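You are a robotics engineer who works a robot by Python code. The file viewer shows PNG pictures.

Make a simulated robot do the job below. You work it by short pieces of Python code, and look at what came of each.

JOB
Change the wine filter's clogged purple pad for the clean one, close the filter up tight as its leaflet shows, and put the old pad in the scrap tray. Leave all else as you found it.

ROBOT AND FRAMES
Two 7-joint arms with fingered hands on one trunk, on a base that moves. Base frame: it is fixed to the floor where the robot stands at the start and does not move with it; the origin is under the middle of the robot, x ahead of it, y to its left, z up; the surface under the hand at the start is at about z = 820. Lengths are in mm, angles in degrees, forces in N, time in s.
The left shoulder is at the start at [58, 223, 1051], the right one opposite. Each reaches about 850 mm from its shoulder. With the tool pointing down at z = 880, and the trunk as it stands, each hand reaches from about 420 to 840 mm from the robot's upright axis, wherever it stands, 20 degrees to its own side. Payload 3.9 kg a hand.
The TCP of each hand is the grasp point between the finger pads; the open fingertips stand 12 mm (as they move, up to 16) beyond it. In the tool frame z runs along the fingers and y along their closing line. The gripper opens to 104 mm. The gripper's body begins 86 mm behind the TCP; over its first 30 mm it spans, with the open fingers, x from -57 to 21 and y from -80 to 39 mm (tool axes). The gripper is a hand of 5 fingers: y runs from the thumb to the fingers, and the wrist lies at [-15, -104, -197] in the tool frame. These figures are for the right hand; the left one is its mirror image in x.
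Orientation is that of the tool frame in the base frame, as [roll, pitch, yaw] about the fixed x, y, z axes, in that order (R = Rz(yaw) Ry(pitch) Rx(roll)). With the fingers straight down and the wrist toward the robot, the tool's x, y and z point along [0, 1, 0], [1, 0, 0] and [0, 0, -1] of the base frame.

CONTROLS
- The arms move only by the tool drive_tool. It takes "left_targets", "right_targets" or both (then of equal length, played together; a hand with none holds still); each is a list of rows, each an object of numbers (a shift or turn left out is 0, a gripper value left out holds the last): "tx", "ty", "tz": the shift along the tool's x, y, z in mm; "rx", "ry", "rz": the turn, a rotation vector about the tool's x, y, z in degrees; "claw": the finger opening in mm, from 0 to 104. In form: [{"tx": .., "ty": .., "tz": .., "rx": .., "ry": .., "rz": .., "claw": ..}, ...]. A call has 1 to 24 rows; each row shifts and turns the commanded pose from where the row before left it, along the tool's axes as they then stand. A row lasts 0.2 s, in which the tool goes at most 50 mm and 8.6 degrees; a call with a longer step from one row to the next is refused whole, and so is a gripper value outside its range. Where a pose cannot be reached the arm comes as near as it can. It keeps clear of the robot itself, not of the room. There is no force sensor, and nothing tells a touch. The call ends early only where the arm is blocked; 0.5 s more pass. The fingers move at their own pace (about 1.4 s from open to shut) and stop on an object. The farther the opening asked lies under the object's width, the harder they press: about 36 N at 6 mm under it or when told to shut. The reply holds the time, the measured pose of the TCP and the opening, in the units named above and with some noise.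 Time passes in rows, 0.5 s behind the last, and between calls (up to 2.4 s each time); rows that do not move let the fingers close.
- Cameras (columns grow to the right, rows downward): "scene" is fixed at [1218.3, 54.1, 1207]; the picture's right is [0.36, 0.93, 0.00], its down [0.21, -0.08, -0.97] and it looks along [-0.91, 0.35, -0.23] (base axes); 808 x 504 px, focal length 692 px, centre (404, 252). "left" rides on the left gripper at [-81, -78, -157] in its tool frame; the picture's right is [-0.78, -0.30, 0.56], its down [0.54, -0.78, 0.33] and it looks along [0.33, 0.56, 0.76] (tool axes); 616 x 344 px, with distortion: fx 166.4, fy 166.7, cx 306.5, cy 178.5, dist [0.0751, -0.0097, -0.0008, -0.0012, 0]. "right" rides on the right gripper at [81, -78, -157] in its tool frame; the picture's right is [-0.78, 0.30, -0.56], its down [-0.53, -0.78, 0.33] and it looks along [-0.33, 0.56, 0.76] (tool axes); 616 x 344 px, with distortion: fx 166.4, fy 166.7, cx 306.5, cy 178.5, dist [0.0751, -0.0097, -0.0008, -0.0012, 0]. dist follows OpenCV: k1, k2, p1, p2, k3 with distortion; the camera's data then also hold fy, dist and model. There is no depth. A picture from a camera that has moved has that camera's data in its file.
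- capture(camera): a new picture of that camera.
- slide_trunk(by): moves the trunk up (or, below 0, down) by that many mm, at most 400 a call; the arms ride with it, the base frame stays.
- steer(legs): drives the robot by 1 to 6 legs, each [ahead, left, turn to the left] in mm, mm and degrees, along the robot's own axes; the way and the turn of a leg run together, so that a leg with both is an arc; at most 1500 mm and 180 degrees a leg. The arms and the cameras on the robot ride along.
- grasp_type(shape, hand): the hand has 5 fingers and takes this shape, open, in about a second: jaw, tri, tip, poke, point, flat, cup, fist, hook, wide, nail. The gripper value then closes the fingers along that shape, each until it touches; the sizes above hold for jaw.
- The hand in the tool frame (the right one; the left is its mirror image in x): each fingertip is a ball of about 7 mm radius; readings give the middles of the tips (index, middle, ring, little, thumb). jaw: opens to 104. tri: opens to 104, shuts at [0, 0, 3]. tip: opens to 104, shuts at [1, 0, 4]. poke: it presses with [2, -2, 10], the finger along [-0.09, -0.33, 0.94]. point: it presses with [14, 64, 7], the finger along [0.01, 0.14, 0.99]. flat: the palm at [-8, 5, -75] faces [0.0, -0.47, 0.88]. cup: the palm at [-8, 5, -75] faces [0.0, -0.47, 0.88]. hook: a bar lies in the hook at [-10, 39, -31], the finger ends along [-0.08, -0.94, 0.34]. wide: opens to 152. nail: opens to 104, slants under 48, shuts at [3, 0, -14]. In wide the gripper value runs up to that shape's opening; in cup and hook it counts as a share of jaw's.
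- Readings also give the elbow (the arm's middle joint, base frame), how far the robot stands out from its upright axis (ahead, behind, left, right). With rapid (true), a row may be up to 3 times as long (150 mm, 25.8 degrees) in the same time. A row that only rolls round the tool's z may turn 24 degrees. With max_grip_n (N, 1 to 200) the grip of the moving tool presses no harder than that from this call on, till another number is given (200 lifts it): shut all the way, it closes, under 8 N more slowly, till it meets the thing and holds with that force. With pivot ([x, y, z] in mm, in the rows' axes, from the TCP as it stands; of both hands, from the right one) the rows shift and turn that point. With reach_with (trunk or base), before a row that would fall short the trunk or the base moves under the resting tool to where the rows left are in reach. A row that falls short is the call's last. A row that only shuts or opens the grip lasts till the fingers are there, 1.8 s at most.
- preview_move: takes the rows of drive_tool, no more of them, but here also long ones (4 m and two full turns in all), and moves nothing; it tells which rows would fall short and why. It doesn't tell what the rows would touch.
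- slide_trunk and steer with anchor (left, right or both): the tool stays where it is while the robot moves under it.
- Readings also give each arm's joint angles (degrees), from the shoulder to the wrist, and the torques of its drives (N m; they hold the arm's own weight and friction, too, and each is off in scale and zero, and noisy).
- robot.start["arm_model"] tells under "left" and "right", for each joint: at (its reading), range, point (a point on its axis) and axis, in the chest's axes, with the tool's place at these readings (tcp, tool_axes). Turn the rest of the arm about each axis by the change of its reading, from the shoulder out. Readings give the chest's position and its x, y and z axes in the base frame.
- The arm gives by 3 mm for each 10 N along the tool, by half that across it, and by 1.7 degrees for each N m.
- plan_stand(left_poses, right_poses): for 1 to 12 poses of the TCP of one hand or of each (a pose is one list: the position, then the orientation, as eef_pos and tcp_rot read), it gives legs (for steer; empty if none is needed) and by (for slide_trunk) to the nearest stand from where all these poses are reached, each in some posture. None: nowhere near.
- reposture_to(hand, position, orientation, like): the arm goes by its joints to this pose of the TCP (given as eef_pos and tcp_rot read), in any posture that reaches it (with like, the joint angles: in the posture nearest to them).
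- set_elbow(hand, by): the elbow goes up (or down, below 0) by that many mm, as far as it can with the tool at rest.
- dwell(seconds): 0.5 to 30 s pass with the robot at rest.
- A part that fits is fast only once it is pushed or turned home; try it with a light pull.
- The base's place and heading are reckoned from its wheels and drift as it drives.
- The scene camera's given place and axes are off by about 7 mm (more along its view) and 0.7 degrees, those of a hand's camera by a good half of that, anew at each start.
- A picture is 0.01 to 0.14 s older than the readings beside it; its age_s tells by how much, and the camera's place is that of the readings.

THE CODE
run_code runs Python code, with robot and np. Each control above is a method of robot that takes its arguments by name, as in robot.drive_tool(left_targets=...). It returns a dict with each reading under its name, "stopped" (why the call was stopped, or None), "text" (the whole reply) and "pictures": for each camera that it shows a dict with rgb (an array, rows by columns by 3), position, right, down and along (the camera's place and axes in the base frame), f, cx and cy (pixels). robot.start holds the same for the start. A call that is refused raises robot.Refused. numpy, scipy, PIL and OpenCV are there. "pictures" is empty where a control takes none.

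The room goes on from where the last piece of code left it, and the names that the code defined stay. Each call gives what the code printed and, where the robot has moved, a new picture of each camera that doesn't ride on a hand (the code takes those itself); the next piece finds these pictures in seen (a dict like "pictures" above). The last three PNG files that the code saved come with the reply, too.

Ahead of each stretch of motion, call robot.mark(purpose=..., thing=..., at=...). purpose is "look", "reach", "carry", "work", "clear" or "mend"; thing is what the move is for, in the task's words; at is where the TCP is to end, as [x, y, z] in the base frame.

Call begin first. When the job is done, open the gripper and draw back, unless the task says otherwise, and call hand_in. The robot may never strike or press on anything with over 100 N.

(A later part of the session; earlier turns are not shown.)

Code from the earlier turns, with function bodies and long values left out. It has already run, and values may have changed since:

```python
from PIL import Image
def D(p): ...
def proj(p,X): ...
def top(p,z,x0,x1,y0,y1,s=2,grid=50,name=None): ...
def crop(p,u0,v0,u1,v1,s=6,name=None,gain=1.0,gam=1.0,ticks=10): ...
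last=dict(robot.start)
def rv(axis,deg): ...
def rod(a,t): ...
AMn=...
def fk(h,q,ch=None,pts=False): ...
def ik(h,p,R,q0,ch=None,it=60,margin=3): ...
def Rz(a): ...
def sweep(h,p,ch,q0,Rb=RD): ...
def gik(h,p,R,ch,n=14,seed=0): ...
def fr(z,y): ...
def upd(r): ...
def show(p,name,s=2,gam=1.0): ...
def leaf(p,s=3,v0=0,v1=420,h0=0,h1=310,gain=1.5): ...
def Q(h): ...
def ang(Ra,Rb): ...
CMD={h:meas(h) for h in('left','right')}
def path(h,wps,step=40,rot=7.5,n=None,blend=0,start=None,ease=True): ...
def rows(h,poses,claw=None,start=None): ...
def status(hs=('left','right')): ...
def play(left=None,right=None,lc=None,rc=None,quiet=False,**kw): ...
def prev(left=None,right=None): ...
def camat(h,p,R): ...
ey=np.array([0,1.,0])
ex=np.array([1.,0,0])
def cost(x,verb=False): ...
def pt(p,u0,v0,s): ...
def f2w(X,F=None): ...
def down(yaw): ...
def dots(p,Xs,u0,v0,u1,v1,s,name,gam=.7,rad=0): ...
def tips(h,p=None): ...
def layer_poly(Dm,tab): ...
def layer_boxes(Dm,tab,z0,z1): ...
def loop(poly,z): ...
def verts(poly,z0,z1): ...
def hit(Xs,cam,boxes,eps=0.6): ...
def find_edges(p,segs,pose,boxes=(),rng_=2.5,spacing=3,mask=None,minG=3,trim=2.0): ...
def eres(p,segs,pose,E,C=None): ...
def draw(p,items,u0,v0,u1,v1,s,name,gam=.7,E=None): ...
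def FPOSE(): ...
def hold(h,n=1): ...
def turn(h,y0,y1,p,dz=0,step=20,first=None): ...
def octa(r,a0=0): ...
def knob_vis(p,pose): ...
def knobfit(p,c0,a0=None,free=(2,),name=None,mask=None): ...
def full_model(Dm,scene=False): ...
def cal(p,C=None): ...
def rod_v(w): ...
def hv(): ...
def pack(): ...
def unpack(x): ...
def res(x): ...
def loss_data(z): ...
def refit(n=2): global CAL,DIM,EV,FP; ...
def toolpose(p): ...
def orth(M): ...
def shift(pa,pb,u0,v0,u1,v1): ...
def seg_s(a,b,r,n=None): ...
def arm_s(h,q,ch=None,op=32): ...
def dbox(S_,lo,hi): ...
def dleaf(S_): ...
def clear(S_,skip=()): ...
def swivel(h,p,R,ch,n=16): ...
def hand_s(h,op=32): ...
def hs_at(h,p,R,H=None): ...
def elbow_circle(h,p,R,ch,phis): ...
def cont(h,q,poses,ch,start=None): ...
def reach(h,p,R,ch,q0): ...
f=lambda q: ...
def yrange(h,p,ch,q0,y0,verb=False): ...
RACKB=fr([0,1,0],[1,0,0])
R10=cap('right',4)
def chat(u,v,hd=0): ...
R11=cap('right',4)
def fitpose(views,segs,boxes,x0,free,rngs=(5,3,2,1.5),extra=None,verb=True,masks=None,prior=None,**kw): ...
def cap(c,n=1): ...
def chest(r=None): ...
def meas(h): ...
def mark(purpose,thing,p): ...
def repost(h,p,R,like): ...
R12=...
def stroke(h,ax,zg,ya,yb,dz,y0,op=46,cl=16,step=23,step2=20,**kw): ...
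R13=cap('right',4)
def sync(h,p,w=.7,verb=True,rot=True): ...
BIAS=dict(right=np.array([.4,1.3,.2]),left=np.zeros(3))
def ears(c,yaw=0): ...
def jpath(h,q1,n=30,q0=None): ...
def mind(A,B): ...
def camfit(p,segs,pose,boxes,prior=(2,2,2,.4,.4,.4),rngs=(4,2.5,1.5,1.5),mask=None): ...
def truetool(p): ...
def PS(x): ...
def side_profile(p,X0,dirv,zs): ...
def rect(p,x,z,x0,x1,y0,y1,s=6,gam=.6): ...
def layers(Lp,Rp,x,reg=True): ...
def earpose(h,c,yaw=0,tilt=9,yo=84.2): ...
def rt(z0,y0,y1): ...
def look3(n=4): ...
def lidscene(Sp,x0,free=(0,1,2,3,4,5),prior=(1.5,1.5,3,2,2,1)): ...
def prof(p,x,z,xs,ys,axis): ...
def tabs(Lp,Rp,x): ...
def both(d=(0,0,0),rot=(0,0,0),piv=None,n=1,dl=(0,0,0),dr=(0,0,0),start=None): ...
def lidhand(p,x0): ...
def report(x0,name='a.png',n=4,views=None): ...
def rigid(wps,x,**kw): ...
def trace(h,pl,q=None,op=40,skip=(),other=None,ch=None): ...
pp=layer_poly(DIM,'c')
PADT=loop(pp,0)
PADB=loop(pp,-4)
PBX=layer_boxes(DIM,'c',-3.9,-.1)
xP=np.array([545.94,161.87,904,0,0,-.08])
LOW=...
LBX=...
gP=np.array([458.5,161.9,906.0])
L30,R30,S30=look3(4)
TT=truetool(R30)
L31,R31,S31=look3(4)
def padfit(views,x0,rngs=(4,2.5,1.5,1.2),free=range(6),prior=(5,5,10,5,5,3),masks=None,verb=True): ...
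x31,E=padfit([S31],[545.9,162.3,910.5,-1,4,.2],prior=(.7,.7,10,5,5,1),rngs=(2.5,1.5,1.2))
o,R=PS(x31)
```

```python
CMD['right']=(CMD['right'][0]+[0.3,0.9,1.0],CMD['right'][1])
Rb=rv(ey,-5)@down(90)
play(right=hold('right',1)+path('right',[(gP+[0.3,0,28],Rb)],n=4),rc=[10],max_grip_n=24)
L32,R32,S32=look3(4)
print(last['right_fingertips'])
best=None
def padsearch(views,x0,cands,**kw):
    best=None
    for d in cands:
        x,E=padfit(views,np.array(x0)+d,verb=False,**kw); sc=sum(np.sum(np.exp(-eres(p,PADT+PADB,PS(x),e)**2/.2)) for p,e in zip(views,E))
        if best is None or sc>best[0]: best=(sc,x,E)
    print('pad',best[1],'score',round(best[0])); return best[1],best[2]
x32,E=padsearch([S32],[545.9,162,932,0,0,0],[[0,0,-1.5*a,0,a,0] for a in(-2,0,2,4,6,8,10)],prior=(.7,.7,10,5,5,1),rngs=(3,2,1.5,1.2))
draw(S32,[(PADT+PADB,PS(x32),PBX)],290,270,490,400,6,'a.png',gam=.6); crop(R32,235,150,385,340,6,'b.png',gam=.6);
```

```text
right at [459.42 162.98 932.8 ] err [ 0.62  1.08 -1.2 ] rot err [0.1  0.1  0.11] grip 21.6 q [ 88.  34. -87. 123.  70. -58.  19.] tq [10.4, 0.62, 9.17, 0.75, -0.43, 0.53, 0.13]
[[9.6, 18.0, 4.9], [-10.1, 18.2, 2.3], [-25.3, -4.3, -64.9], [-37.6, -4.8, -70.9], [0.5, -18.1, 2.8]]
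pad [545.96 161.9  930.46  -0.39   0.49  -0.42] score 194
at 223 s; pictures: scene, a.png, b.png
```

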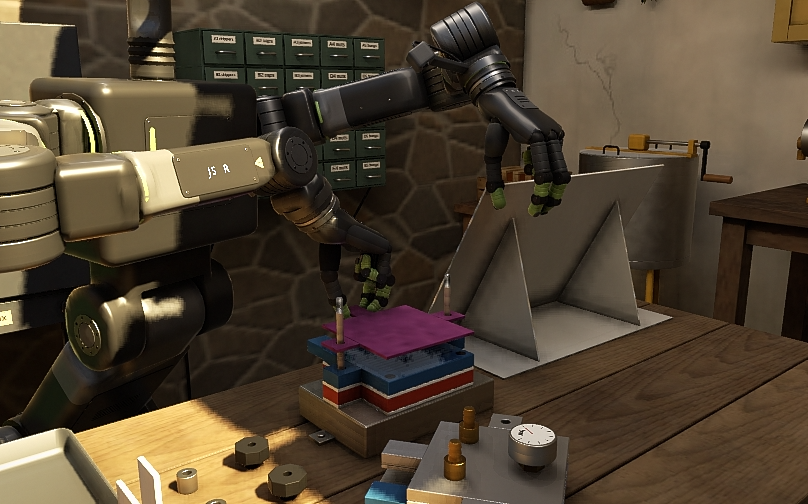

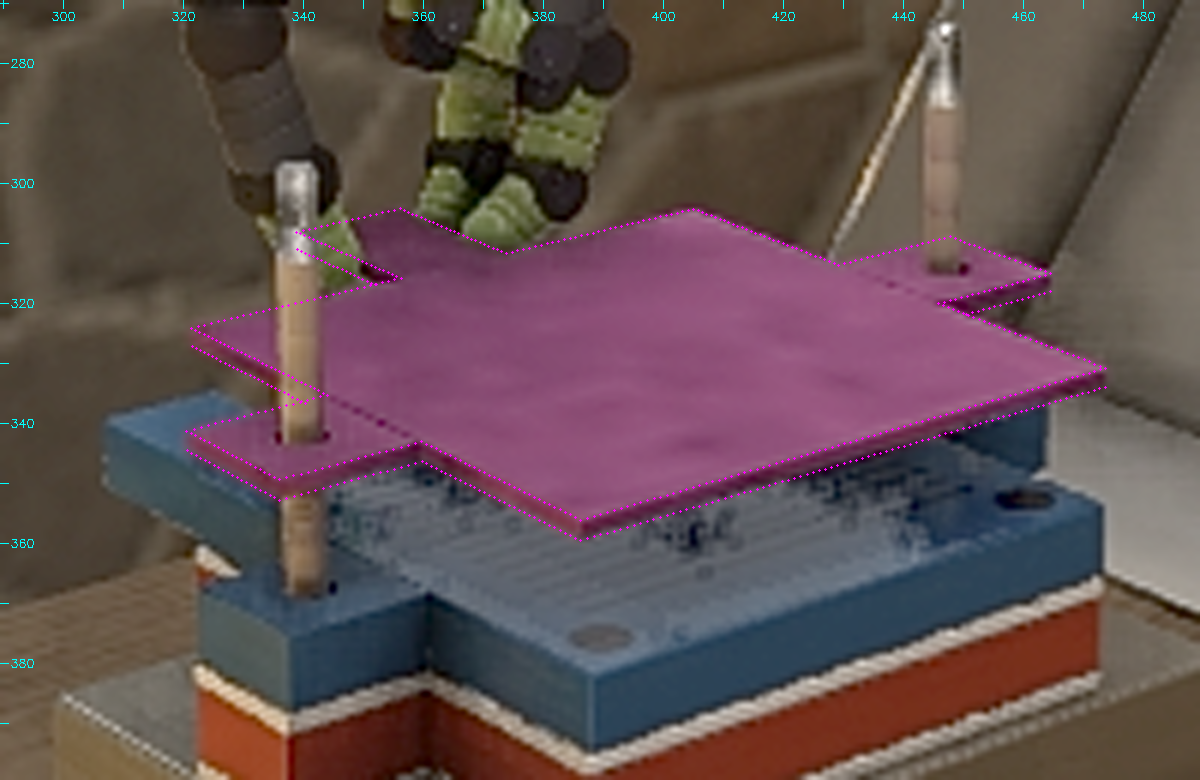

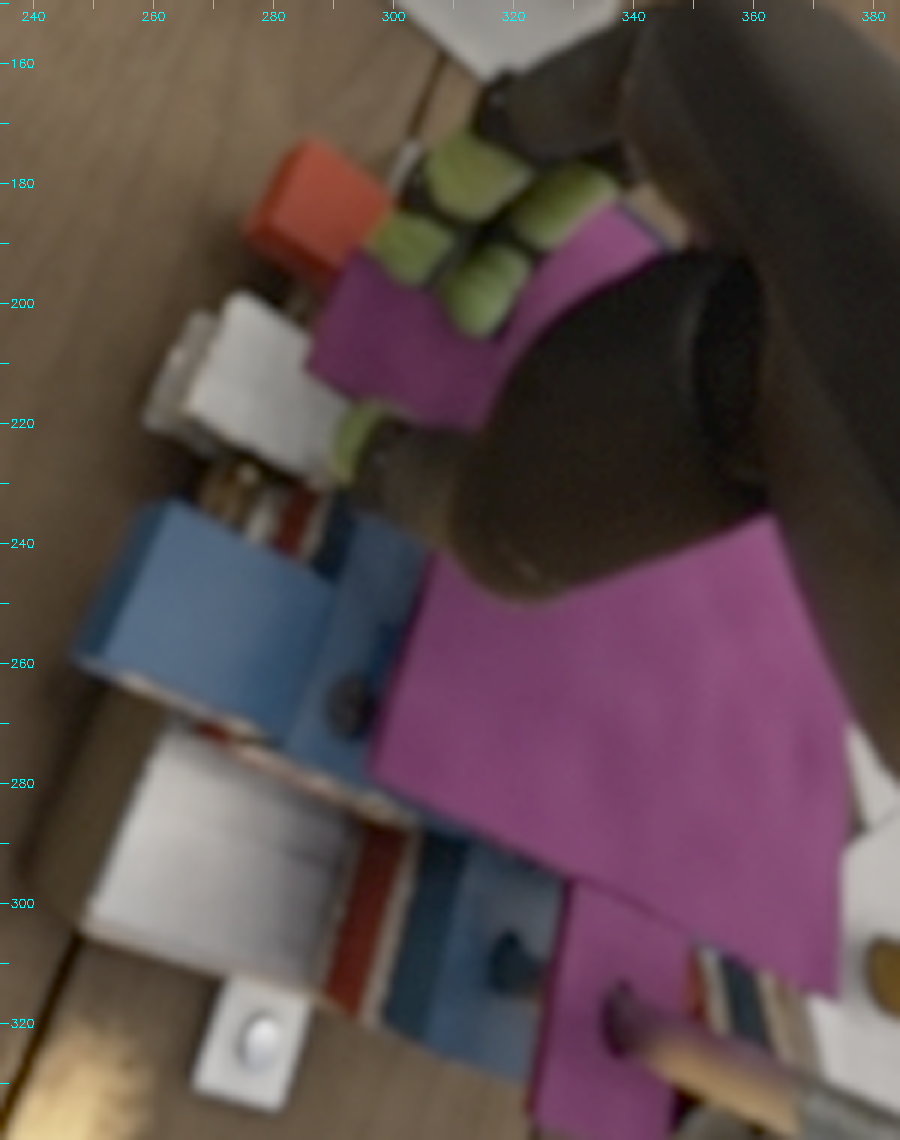

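```python
for nm in ['R3','R10','R11','R12','R13']:
    p=globals()[nm]; print(nm,p['position'].round(),proj(cal(p),np.array([[500,-310,835],[797,-230,960]])).round().tolist())
show(R10,'a.png',2,.7); show(R13,'b.png',2,.7); show(R11,'c.png',2,.7)
```

```text
R3 [ 654.  125. 1190.] [[280.0, 96.0], [106.0, -40.0]]
R10 [ 453.  -40. 1066.] [[359.0, 321.0], [419.0, 141.0]]
R11 [ 579.  -10. 1165.] [[242.0, 526.0], [384.0, 266.0]]
R12 [ 576.  353. 1207.] [[368.0, 160.0], [344.0, 75.0]]
R13 [ 507.  -73. 1064.] [[294.0, 474.0], [439.0, 210.0]]
at 223 s; pictures: a.png, b.png, c.png
```

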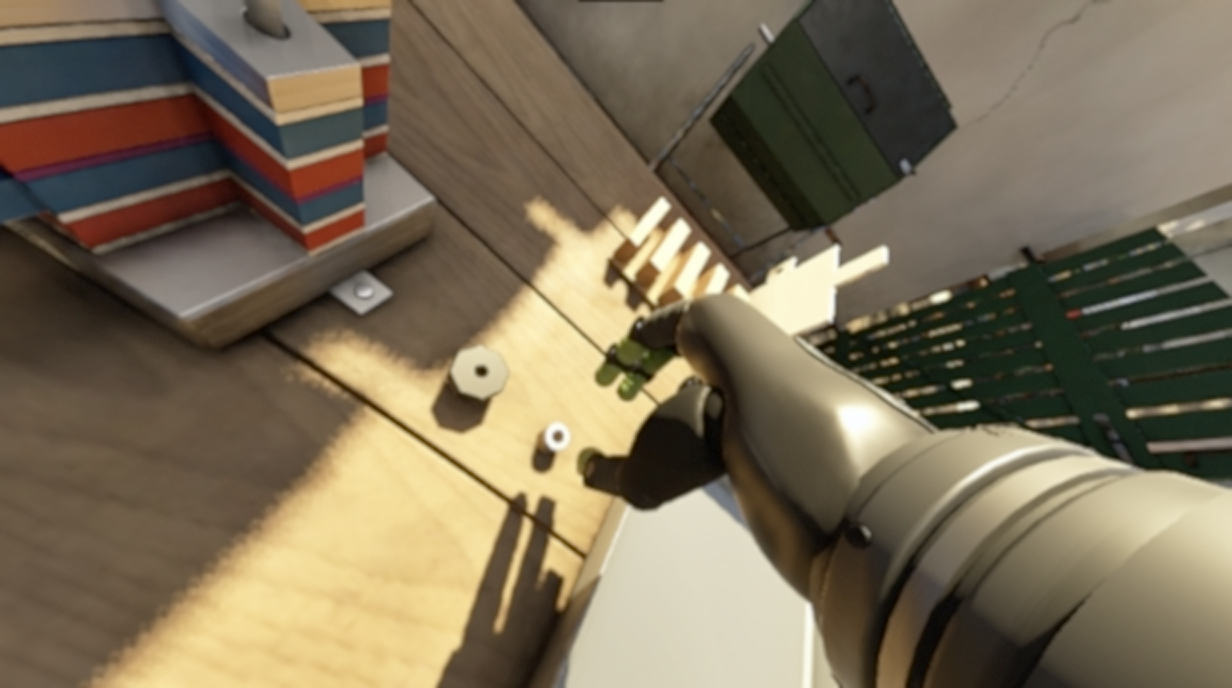

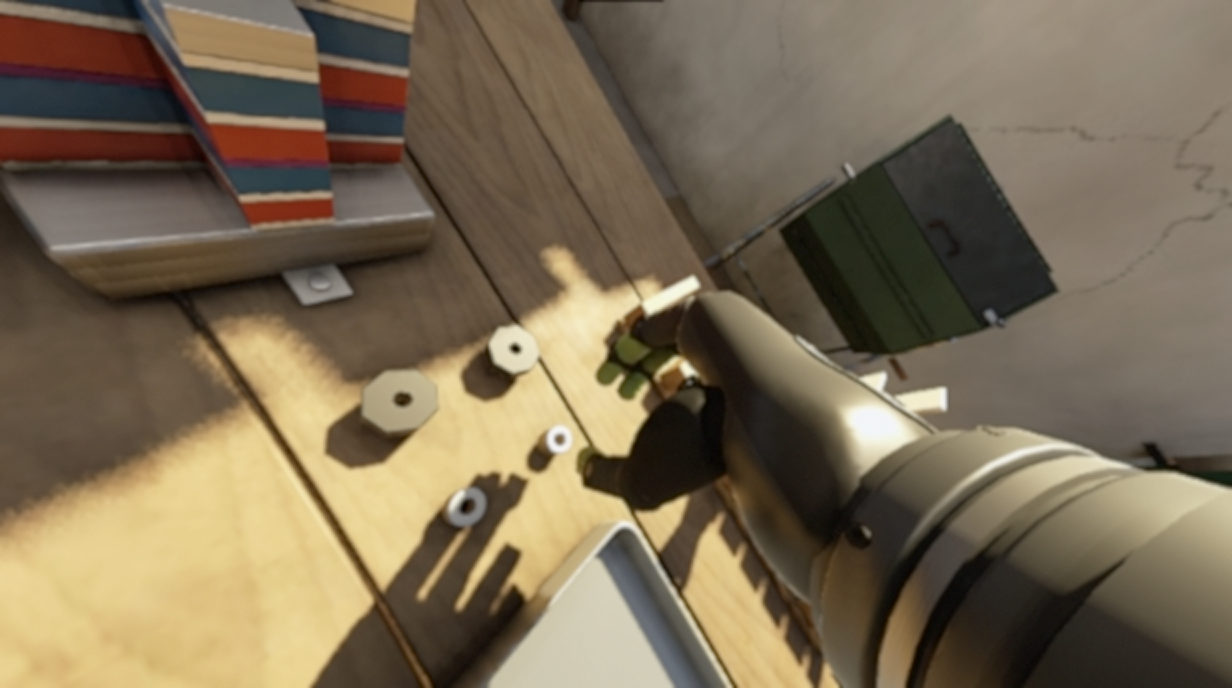

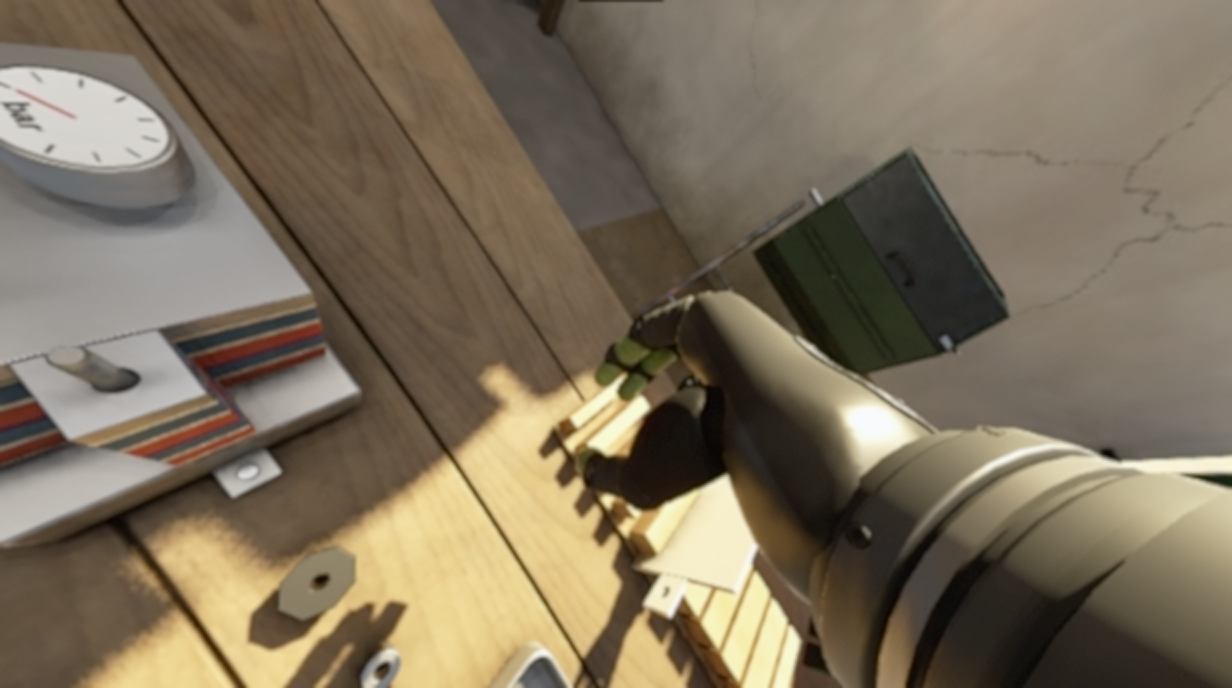

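```python
p0=CMD['right'][0].copy()
up=path('right',[(np.r_[p0[0]-.2,p0[1]-.6,995],Rb)],step=16,ease=False)
ca=path('right',[((458,161,1022),Rb),((440,-45,1022),Rb),((414,-300,960),Rb),((412,-310,925),Rb)],start=up[-1],step=40,blend=22)
d,qs=trace('right',up+ca,skip=('stack',)); print(d,qs[[0,len(up),-1]].round(),len(up),len(ca))
print(np.array([p for p,R in up+ca]).round().tolist())
prev(right=up+ca)
play(right=up+ca[:2])
L33,R33,S33=look3(2)
x33,E=padsearch([S33],np.r_[meas('right')[0]+[87,-1,-2],0,0,0],[[0,0,-1.5*a,0,a,0] for a in(-2,0,2,4,6,8,10)],prior=(1.5,1.5,10,5,5,2),rngs=(3,2,1.5,1.2))
draw(S33,[(PADT+PADB,PS(x33),PBX)],290,210,490,340,6,'a.png',gam=.6); print(last['right_fingertips'])
```

```text
{'rodR': 78, 'rodL': 63, 'rack': 295, 'tray': 64, 'pack': 188, 'leaf': 112, 'ikerr': 0} [[ 90.  34. -86. 123.  73. -60.  19.]
 [ 97.  34. -80. 122.  83. -64.  17.]
 [ 91. 127. -93. 126. 124. -71. -82.]] 4 15
[[459.0, 162.0, 949.0], [459.0, 162.0, 964.0], [459.0, 161.0, 980.0], [459.0, 161.0, 995.0], [458.0, 159.0, 1013.0], [455.0, 124.0, 1022.0], [452.0, 87.0, 1022.0], [448.0, 50.0, 1022.0], [445.0, 13.0, 1022.0], [442.0, -24.0, 1022.0], [438.0, -61.0, 1018.0], [435.0, -97.0, 1009.0], [431.0, -133.0, 1001.0], [427.0, -169.0, 992.0], [424.0, -205.0, 983.0], [420.0, -241.0, 974.0], [416.0, -277.0, 966.0], [413.0, -305.0, 943.0], [412.0, -310.0, 925.0]]
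every row is in reach
right fingertips at the last pose, as now bent (base frame): [[477.0, -153.0, 920.0], [495.0, -147.0, 922.0], [510.0, -165.0, 991.0], [521.0, -163.0, 998.0], [497.0, -185.0, 921.0]]
right at [ 454.83  125.21 1020.7 ] err [ 0.03  0.82 -1.3 ] rot err [-0.2   0.   -0.12] grip 21.3 q [ 98.  40. -79. 127.  87. -65.  16.] tq [10.22, -0.26, 8.2, -1.29, -0.26, 0.51, 0.0]
pad [ 541.89  123.82 1017.19   -0.16    1.58   -0.57] score 193
[[9.6, 18.0, 4.9], [-10.1, 18.2, 2.3], [-25.3, -4.3, -64.9], [-37.6, -4.8, -70.9], [0.5, -18.1, 2.8]]
at 225 s; pictures: scene, a.png
```

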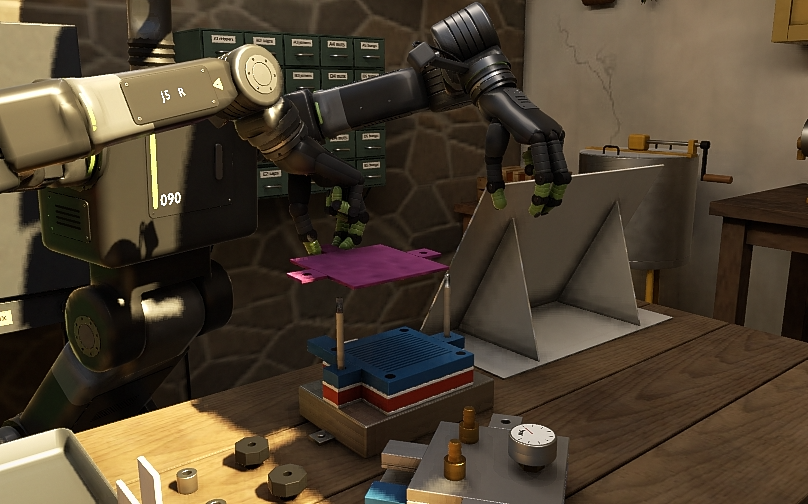

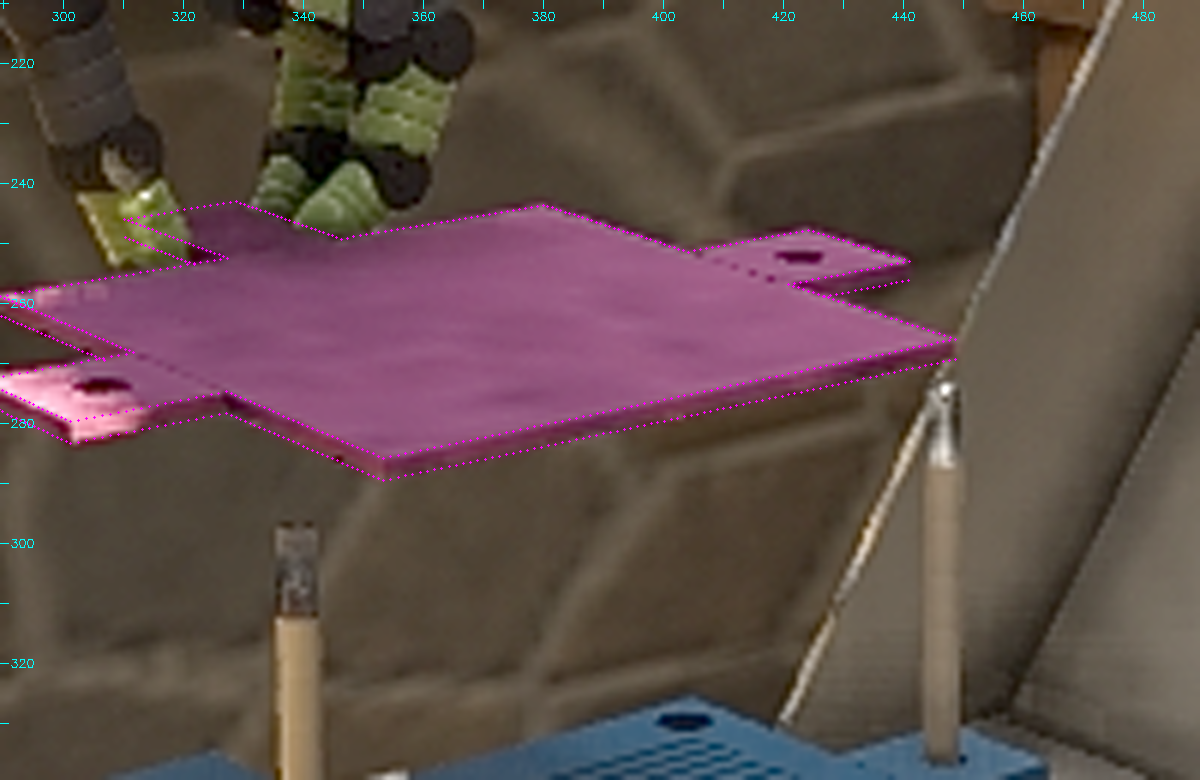

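```python
R45=Rz(-45)@Rb; cT=np.array([500,-311]); g45=np.r_[cT-87*np.array([.7071,-.7071]),0]
ca=path('right',[((448,10,1022),Rz(-8)@Rb),(g45+[0,15,965],R45),(g45+[0,0,905],R45)],step=40,blend=22,rot=6)
d,qs=trace('right',ca,skip=('stack',)); print(d,qs[-1].round(),len(ca)); print([fk('right',q,None,True)[2][3].round() for q in qs[::4]])
PADPTS=np.array([(*q,-4) for q in pp]+[(0,y,-4) for y in range(-90,91,10)]+[(66,y,-4) for y in range(-60,61,10)],float)
pt,Rt=meas('right'); o,R=PS(x33); PH=(PADPTS@R.T+o-pt)@Rt
print([ {k:round(v) for k,v in clear(np.c_[PH@R.T+p,np.zeros(len(PH))]).items() if k in('rodR','rodL','tray')} for p,R in ca])
play(right=ca)
R34=cap('right',3); S34=cap('scene',2)
show(R34,'a.png',2,.8); top(cal(R34),850,360,660,-480,-150,3,50,'b.png');
```

```text
{'rodR': 80, 'rodL': 121, 'rack': 262, 'tray': 43, 'pack': 214, 'leaf': 174, 'ikerr': -28} [ 115.  132. -111.  143.   85.  -61.  -17.] 12
[array([ 506., -292., 1166.]), array([ 386., -439., 1156.]), array([ 186., -490., 1092.])]
[{'rodR': 30, 'rodL': 50, 'tray': 246}, {'rodR': 31, 'rodL': 87, 'tray': 216}, {'rodR': 30, 'rodL': 127, 'tray': 191}, {'rodR': 27, 'rodL': 169, 'tray': 168}, {'rodR': 53, 'rodL': 214, 'tray': 151}, {'rodR': 97, 'rodL': 261, 'tray': 141}, {'rodR': 145, 'rodL': 309, 'tray': 132}, {'rodR': 193, 'rodL': 357, 'tray': 123}, {'rodR': 239, 'rodL': 401, 'tray': 114}, {'rodR': 278, 'rodL': 441, 'tray': 100}, {'rodR': 292, 'rodL': 455, 'tray': 64}, {'rodR': 297, 'rodL': 460, 'tray': 46}]
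right at [ 447.81  -20.87 1013.6 ] err [  9.32 228.61 108.6 ] rot err [ 0.06  0.32 32.79] grip 21.0 q [ 96.  72. -74. 144.  92. -65.  13.] tq [6.49, -0.41, 7.13, -2.52, -0.31, 0.49, 0.09]
at 227 s; pictures: scene, a.png, b.png
```

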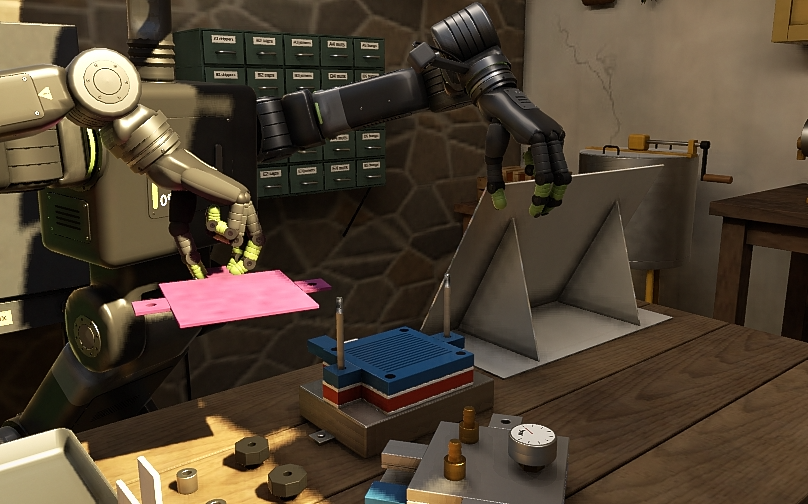

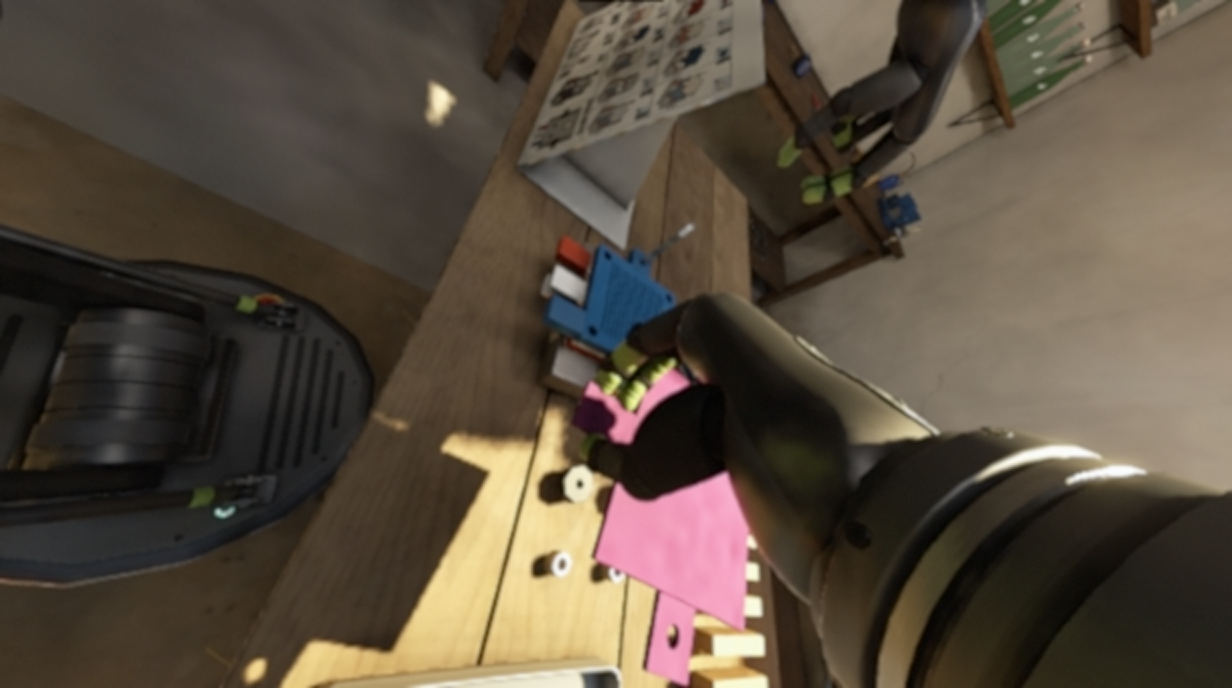

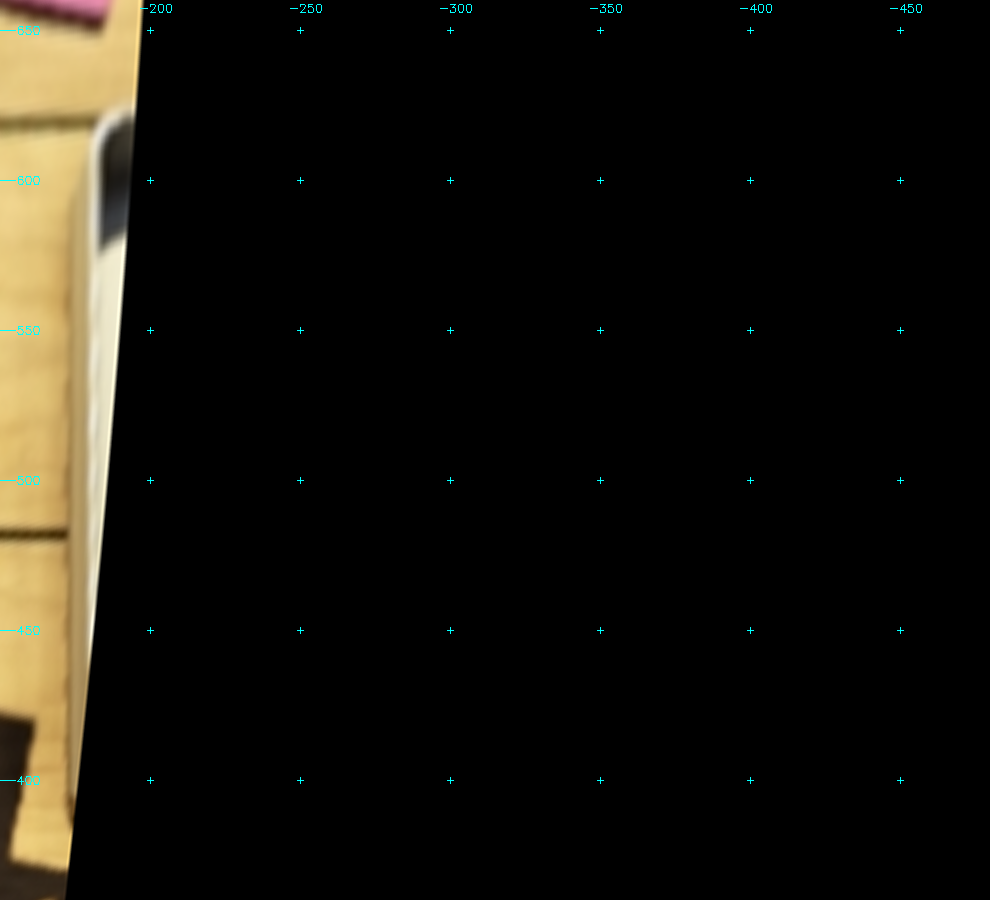

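```python
pm,Rm=meas('right'); CMD['right']=(pm+BIAS['right']*0,Rm); print(pm,ang(Rb,Rm),toolpose(R34)[0])
def trayway(yaw,c=(500,-311),mid=(480,-150,1000)):
    Rt=Rz(yaw-90+1e-9)@Rb; g=np.r_[np.array(c)-87*(Rz(yaw-90+1e-9)@ex)[:2],0]
    return path('right',[(mid,Rt if abs(yaw-78)<15 else Rz((yaw+78)/2-90)@Rb),(g+[10,20,950],Rt),(g+[0,0,900],Rt)],step=40,blend=22,rot=6),g,Rt
for yaw in(90,78,65,55,45):
    ca,g,Rt=trayway(yaw); d,qs=trace('right',ca+[(g+[0,0,832],Rt)],skip=('stack','tray')); print(yaw,g.round(),d,'j4max',qs[:,3].max().round(),qs[-2].round(),qs[-1].round(),fk('right',qs[-1],None,True)[2][3].round())
    q=reach('right',np.array([797,-290,985.]),RACKB,None,qs[-2]); print('   rack',f(q))
```

```text
[ 447.81  -20.87 1013.6 ] [ -0.07   0.31 -12.21] [ 448.34  -19.52 1012.72]
90 [ 413. -311.    0.] {'rodR': 102, 'rodL': 238, 'rack': 284, 'pack': 218, 'leaf': 315, 'ikerr': 0} j4max 143.0 [ 89. 126. -98. 125. 122. -67. -85.] [  90.  122. -112.  122.  118.  -57.  -92.] [ 141. -489. 1146.]
   rack None
78 [ 415. -293.    0.] {'rodR': 101, 'rodL': 237, 'rack': 278, 'pack': 216, 'leaf': 314, 'ikerr': -2} j4max 143.0 [ 92. 129. -99. 131. 117. -60. -71.] [  92.  125. -114.  127.  111.  -49.  -76.] [ 123. -485. 1140.]
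   rack None
65 [ 421. -274.    0.] {'rodR': 100, 'rodL': 237, 'rack': 270, 'pack': 212, 'leaf': 314, 'ikerr': -4} j4max 143.0 [  93.  131. -101.  137.  107.  -53.  -52.] [  93.  127. -117.  133.   99.  -41.  -55.] [ 115. -483. 1135.]
   rack None
55 [ 429. -261.    0.] {'rodR': 100, 'rodL': 237, 'rack': 262, 'pack': 213, 'leaf': 313, 'ikerr': -4} j4max 143.0 [  92.  130. -101.  142.   96.  -47.  -34.] [  91.  125. -117.  137.   84.  -34.  -34.] [ 122. -485. 1142.]
   rack None
45 [ 438. -249.    0.] {'rodR': 99, 'rodL': 236, 'rack': 254, 'pack': 210, 'leaf': 313, 'ikerr': -15} j4max 143.0 [  98.  128. -105.  143.   85.  -48.  -16.] [  98.  125. -123.  141.   66.  -37.   -9.] [ 123. -484. 1119.]
   rack None
at 227 s; pictures: none, as the robot has not moved
```

```python
rs=np.random.default_rng(0); rg=AMn['right']['rng']; sols=[]
for i in range(150):
    q0=rs.uniform(rg[:,0]+10,rg[:,1]-10); q,e=ik('right',np.array([797,-233,980.]),RACKB,q0,None,80,margin=3)
    if e<.5: sols.append(q)
sols=np.array(sols); sols=sols[np.argsort(sols[:,2])]
for q in sols[::max(1,len(sols)//40)]: print(f(q),fk('right',q,None,True)[2][3].round(), 'margin',round(np.minimum(q-rg[:,0],rg[:,1]-q).min()))
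print(fk('right',Q('right'),None,True)[2].round())
```

```text
[97, 62, -144, 52, 58, 66, 139] [ 446. -388. 1137.] margin 3
[97, 63, -144, 52, 58, 66, 139] [ 446. -388. 1137.] margin 3
[97, 63, -144, 52, 58, 66, 139] [ 446. -389. 1136.] margin 3
[88, 66, -124, 52, -136, -61, -37] [ 432. -401. 1117.] margin 23
[86, 67, -120, 52, -138, -60, -36] [ 430. -403. 1114.] margin 26
[85, 67, -118, 52, -139, -60, -36] [ 429. -404. 1112.] margin 25
[77, 68, -104, 52, 33, 58, 147] [ 421. -409. 1099.] margin 25
[73, 68, -98, 52, 29, 57, 149] [ 419. -410. 1093.] margin 23
[72, 68, -97, 52, 28, 57, 149] [ 418. -410. 1091.] margin 23
[70, 69, -92, 52, 26, 57, 150] [ 416. -411. 1088.] margin 22
[65, 69, -83, 52, -160, -56, -27] [ 412. -412. 1079.] margin 4
[64, 68, -82, 52, -160, -56, -27] [ 412. -412. 1077.] margin 4
[64, 68, -82, 52, -161, -56, -27] [ 411. -412. 1077.] margin 3
[64, 68, -81, 52, -161, -56, -27] [ 411. -412. 1077.] margin 3
[57, 68, -70, 52, 12, 55, 156] [ 407. -412. 1065.] margin 16
[45, 65, -48, 52, -4, 55, 164] [ 399. -409. 1039.] margin 8
[40, 62, -34, 52, -15, 55, 169] [ 396. -403. 1021.] margin 3
[37, 60, -27, 52, 159, -56, -9] [ 395. -399. 1011.] margin 5
[37, 59, -25, 52, 157, -56, -8] [ 394. -397. 1007.] margin 7
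[36, 59, -24, 52, 156, -56, -7] [ 394. -396. 1007.] margin 8
[36, 59, -24, 52, 156, -56, -7] [ 394. -396. 1007.] margin 8
[36, 59, -24, 52, 156, -56, -7] [ 394. -396. 1006.] margin 8
[36, 59, -24, 52, 156, -56, -7] [ 394. -396. 1006.] margin 8
[35, 57, -17, 52, 149, -58, -4] [ 394. -389.  995.] margin 15
[34, 56, -16, 52, 147, -58, -4] [ 394. -388.  993.] margin 17
[33, 49, 0, 52, 130, -63, 3] [ 396. -366.  968.] margin 34
[33, 45, 9, 52, 119, -67, 6] [ 401. -348.  954.] margin 45
[36, 39, 22, 52, 105, -73, 9] [ 411. -320.  941.] margin 42
[36, 38, 23, 52, 103, -74, 9] [ 413. -317.  940.] margin 41
[40, 33, 34, 52, 90, -81, 9] [ 425. -291.  936.] margin 34
[46, 27, 48, 52, 73, -89, 8] [ 445. -257.  941.] margin 26
[50, 24, 56, 52, 64, -94, 6] [ 458. -239.  949.] margin 21
[50, 24, 57, 52, 63, -94, 6] [ 458. -238.  950.] margin 21
[55, 21, 67, 52, 51, -99, 3] [ 473. -221.  965.] margin 16
[57, 20, 70, 52, 47, -101, 2] [ 478. -216.  971.] margin 14
[66, 19, 85, 52, 27, -106, -6] [ 499. -200. 1004.] margin 9
[92, 27, 132, 52, -36, -104, -34] [ 525. -231. 1121.] margin 11
[96, 31, 142, 52, -49, -100, -39] [ 521. -252. 1141.] margin 5
[97, 32, 144, 52, 129, 99, 141] [ 520. -256. 1143.] margin 3
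[97, 32, 144, 52, 129, 99, 141] [ 520. -256. 1143.] margin 3
[97, 32, 144, 52, -51, -99, -39] [ 520. -256. 1143.] margin 3
[97, 32, 144, 52, -51, -99, -39] [ 520. -256. 1143.] margin 3
[[ 183. -101. 1145.]
 [ 204. -167. 1144.]
 [ 261. -247. 1146.]
 [ 411. -422. 1154.]
 [ 428. -327. 1176.]
 [ 425. -125. 1212.]
 [ 435.  -93. 1169.]]
at 227 s; pictures: none, as the robot has not moved
```

```python
_play=play
def play(left=None,right=None,check=True,**kw):
    r=_play(left=left,right=right,**kw)
    for h,x in(('left',left),('right',right)):
        if x is not None and np.linalg.norm(meas(h)[0]-CMD[h][0])>12: print(r['text'][:600]); raise RuntimeError('short '+h)
    return r
def ok(left=None,right=None):
    kw={}
    for h,x in(('left',left),('right',right)):
        if x is not None:
            if len(x)>24: x=[x[int(i)] for i in np.linspace(0,len(x)-1,24).round()]
            kw[h+'_targets']=rows(h,x)
    t=robot.preview_move(**kw)['text']; g=t.startswith('every row is in reach')
    if not g: print(t)
    return g
ca=path('right',[((490,-90,1005),Rz(-4)@Rb),((470,-230,985),Rb),((432,-305,945),Rb),((428,-311,905),Rb)],step=40,blend=25,rot=6)
d,qs=trace('right',ca,skip=('stack','tray')); print(d,qs[:,3].round(),qs[-1].round())
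if ok(right=ca):
    play(right=ca)
    R34=cap('right',3); S34=cap('scene',2)
    show(R34,'a.png',2,.8); top(cal(R34),850,360,660,-480,-150,3,50,'b.png');
```

```text
{'rodR': 97, 'rodL': 235, 'rack': 277, 'pack': 204, 'leaf': 313, 'ikerr': 0} [142. 137. 134. 133. 131. 129. 127. 125. 124. 123.] [ 89. 123. -96. 123. 123. -68. -84.]
right at [ 427.58 -309.41  906.6 ] err [-0.42  1.59  1.6 ] rot err [-0.  -0.3 -0.6] grip 21.0 q [ 90. 123. -99. 123. 122. -67. -84.] tq [-1.04, 0.58, 8.01, 0.61, 0.86, 0.06, 0.04]
at 230 s; pictures: scene, a.png, b.png
```

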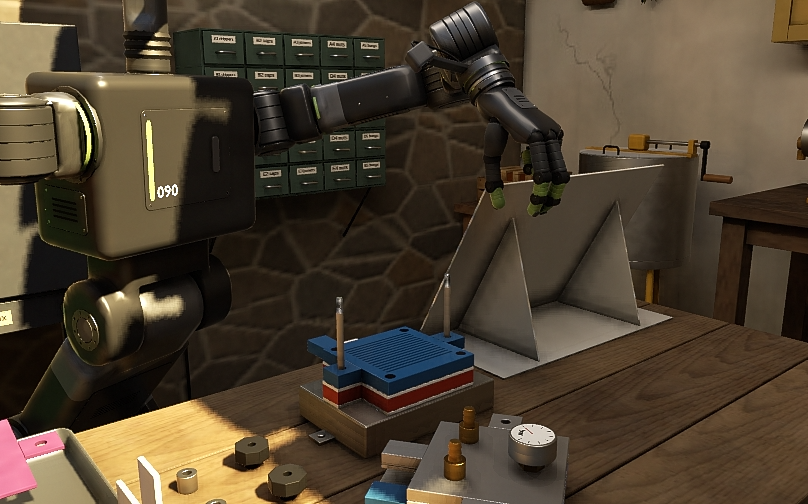

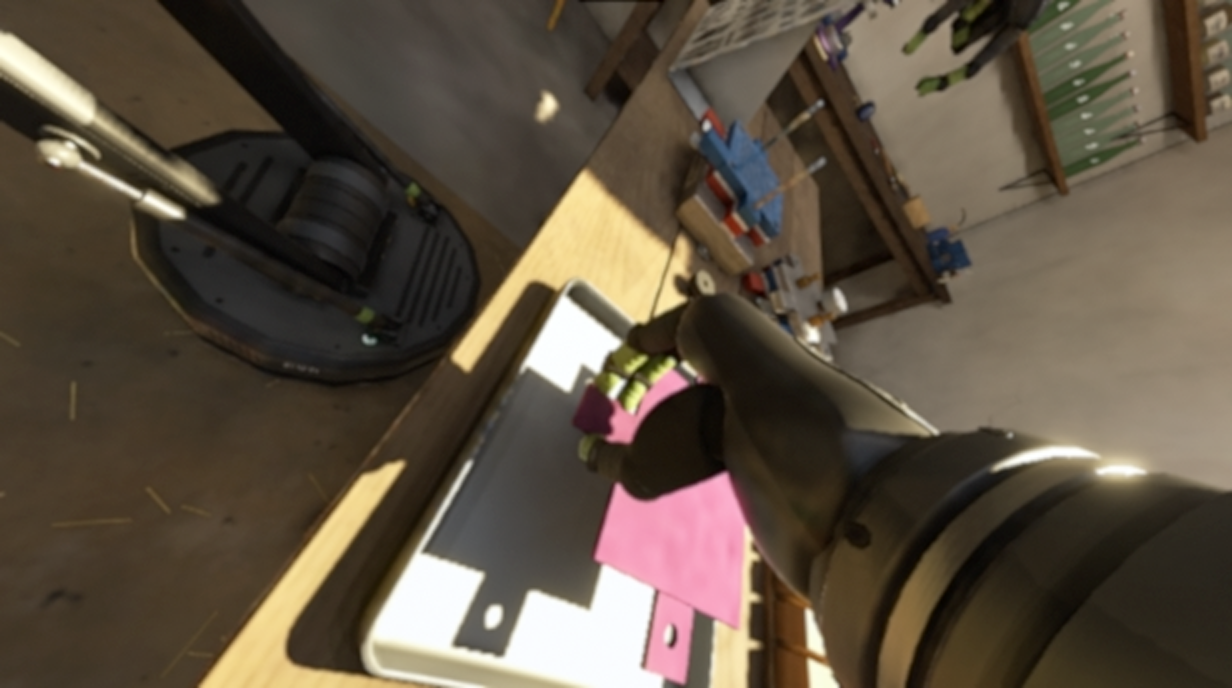

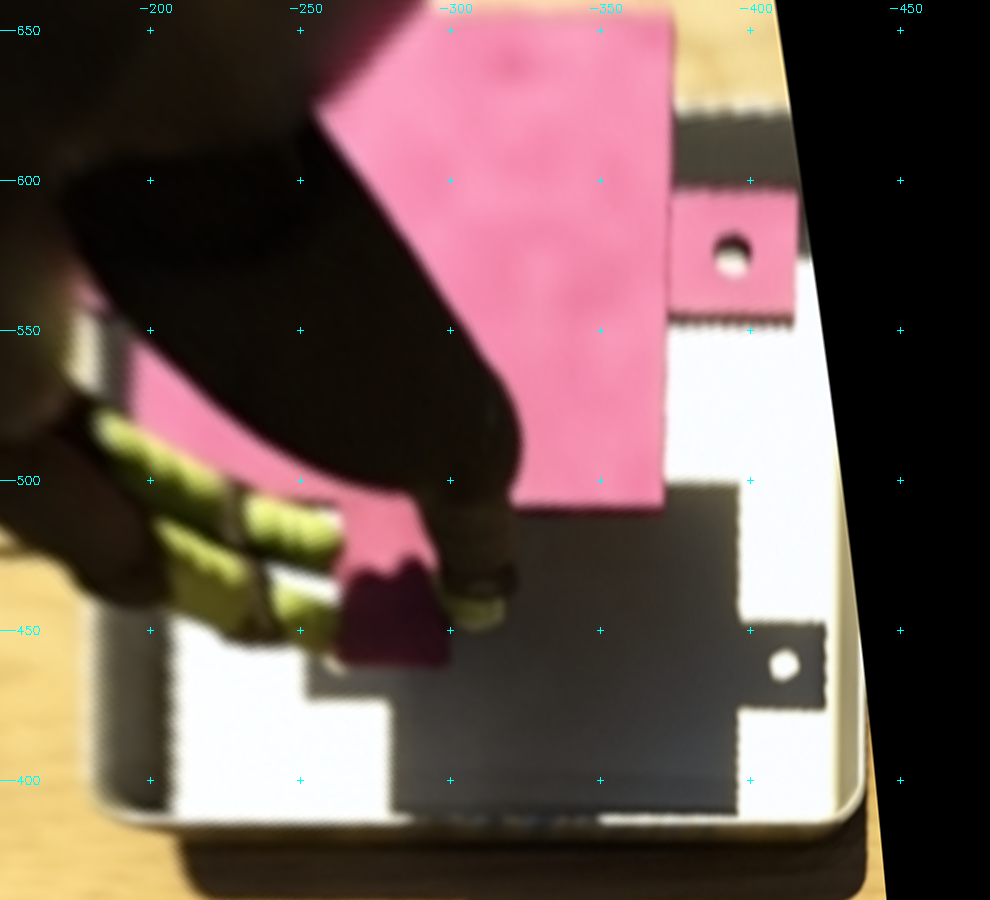

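```python
Rc=rv(ey,-3.5)@down(90)
dn=path('right',[((428,-312,850),Rc)],step=28,ease=False)+[(np.array([428,-312,841.]),Rc),(np.array([428,-312,836.5]),Rc)]
if ok(right=dn):
    play(right=dn+[dn[-1]],rc=[None]*len(dn)+[44])
    R35=cap('right',2); show(R35,'a.png',2,.8)
```

```text
right at [ 426.67 -310.27  838.7 ] err [-1.33  1.73  2.2 ] rot err [ 0.1  -0.1  -0.49] grip 43.1 q [  89.  118. -111.  118.  120.  -57.  -90.] tq [-0.38, 1.23, 7.37, 1.17, 0.7, 0.0, 0.01]
at 232 s; pictures: scene, a.png
```

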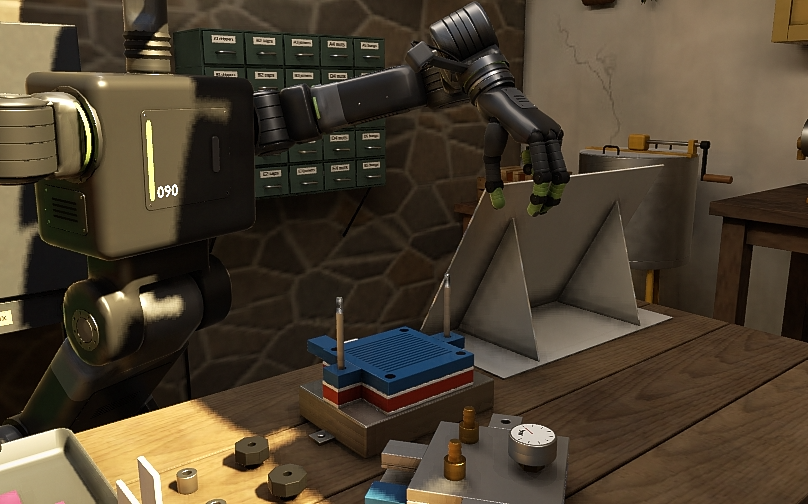

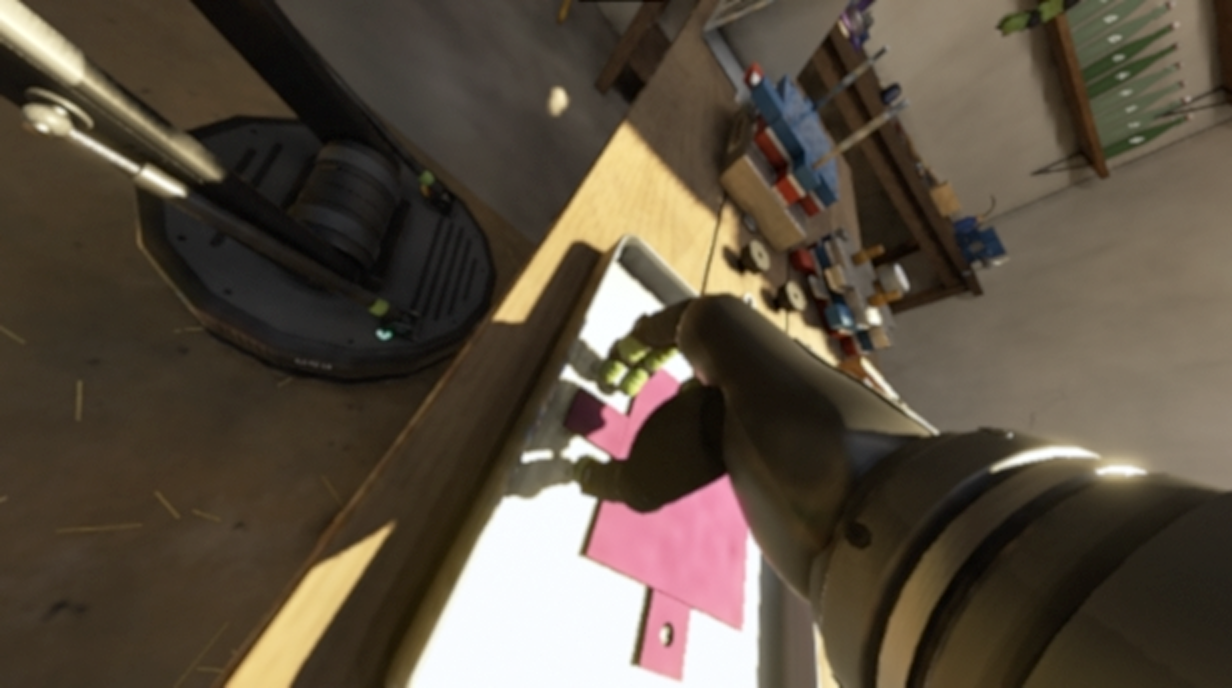

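```python
RP0=np.array([[0,0,-1],[1,0,0],[0,-1,0]],float).T
def rotm(segs,boxes,R0):
    sg=[(tuple(R0@np.array(a)),tuple(R0@np.array(b))) for a,b in segs]; bx=[(list(np.minimum(R0@np.array(a),R0@np.array(b))),list(np.maximum(R0@np.array(a),R0@np.array(b)))) for a,b in boxes]; return sg,bx
VS,VB=rotm(PADT+PADB,PBX,RP0)
xc=np.array([797,-232,892,0,0,0.])
S35=cap('scene',6)
ims=[]
for p,bx in((R10,(365,110,455,180)),(R11,(310,210,400,320)),(R12,(300,45,390,125)),(S35,(90,435,190,504))):
    im=draw(p,[(VS,PS(xc),VB)],*bx,7,None,gam=1.2); ims.append(np.array(Image.fromarray(im)))
H=max(i.shape[0] for i in ims)
Image.fromarray(np.hstack([np.pad(i,((0,H-i.shape[0]),(0,0),(0,0))) for i in ims[:2]])).save('a.png'); Image.fromarray(np.hstack([np.pad(i,((0,H-i.shape[0]),(0,0),(0,0))) for i in ims[2:]])).save('b.png')
```

```text
at 232 s; pictures: a.png, b.png
```

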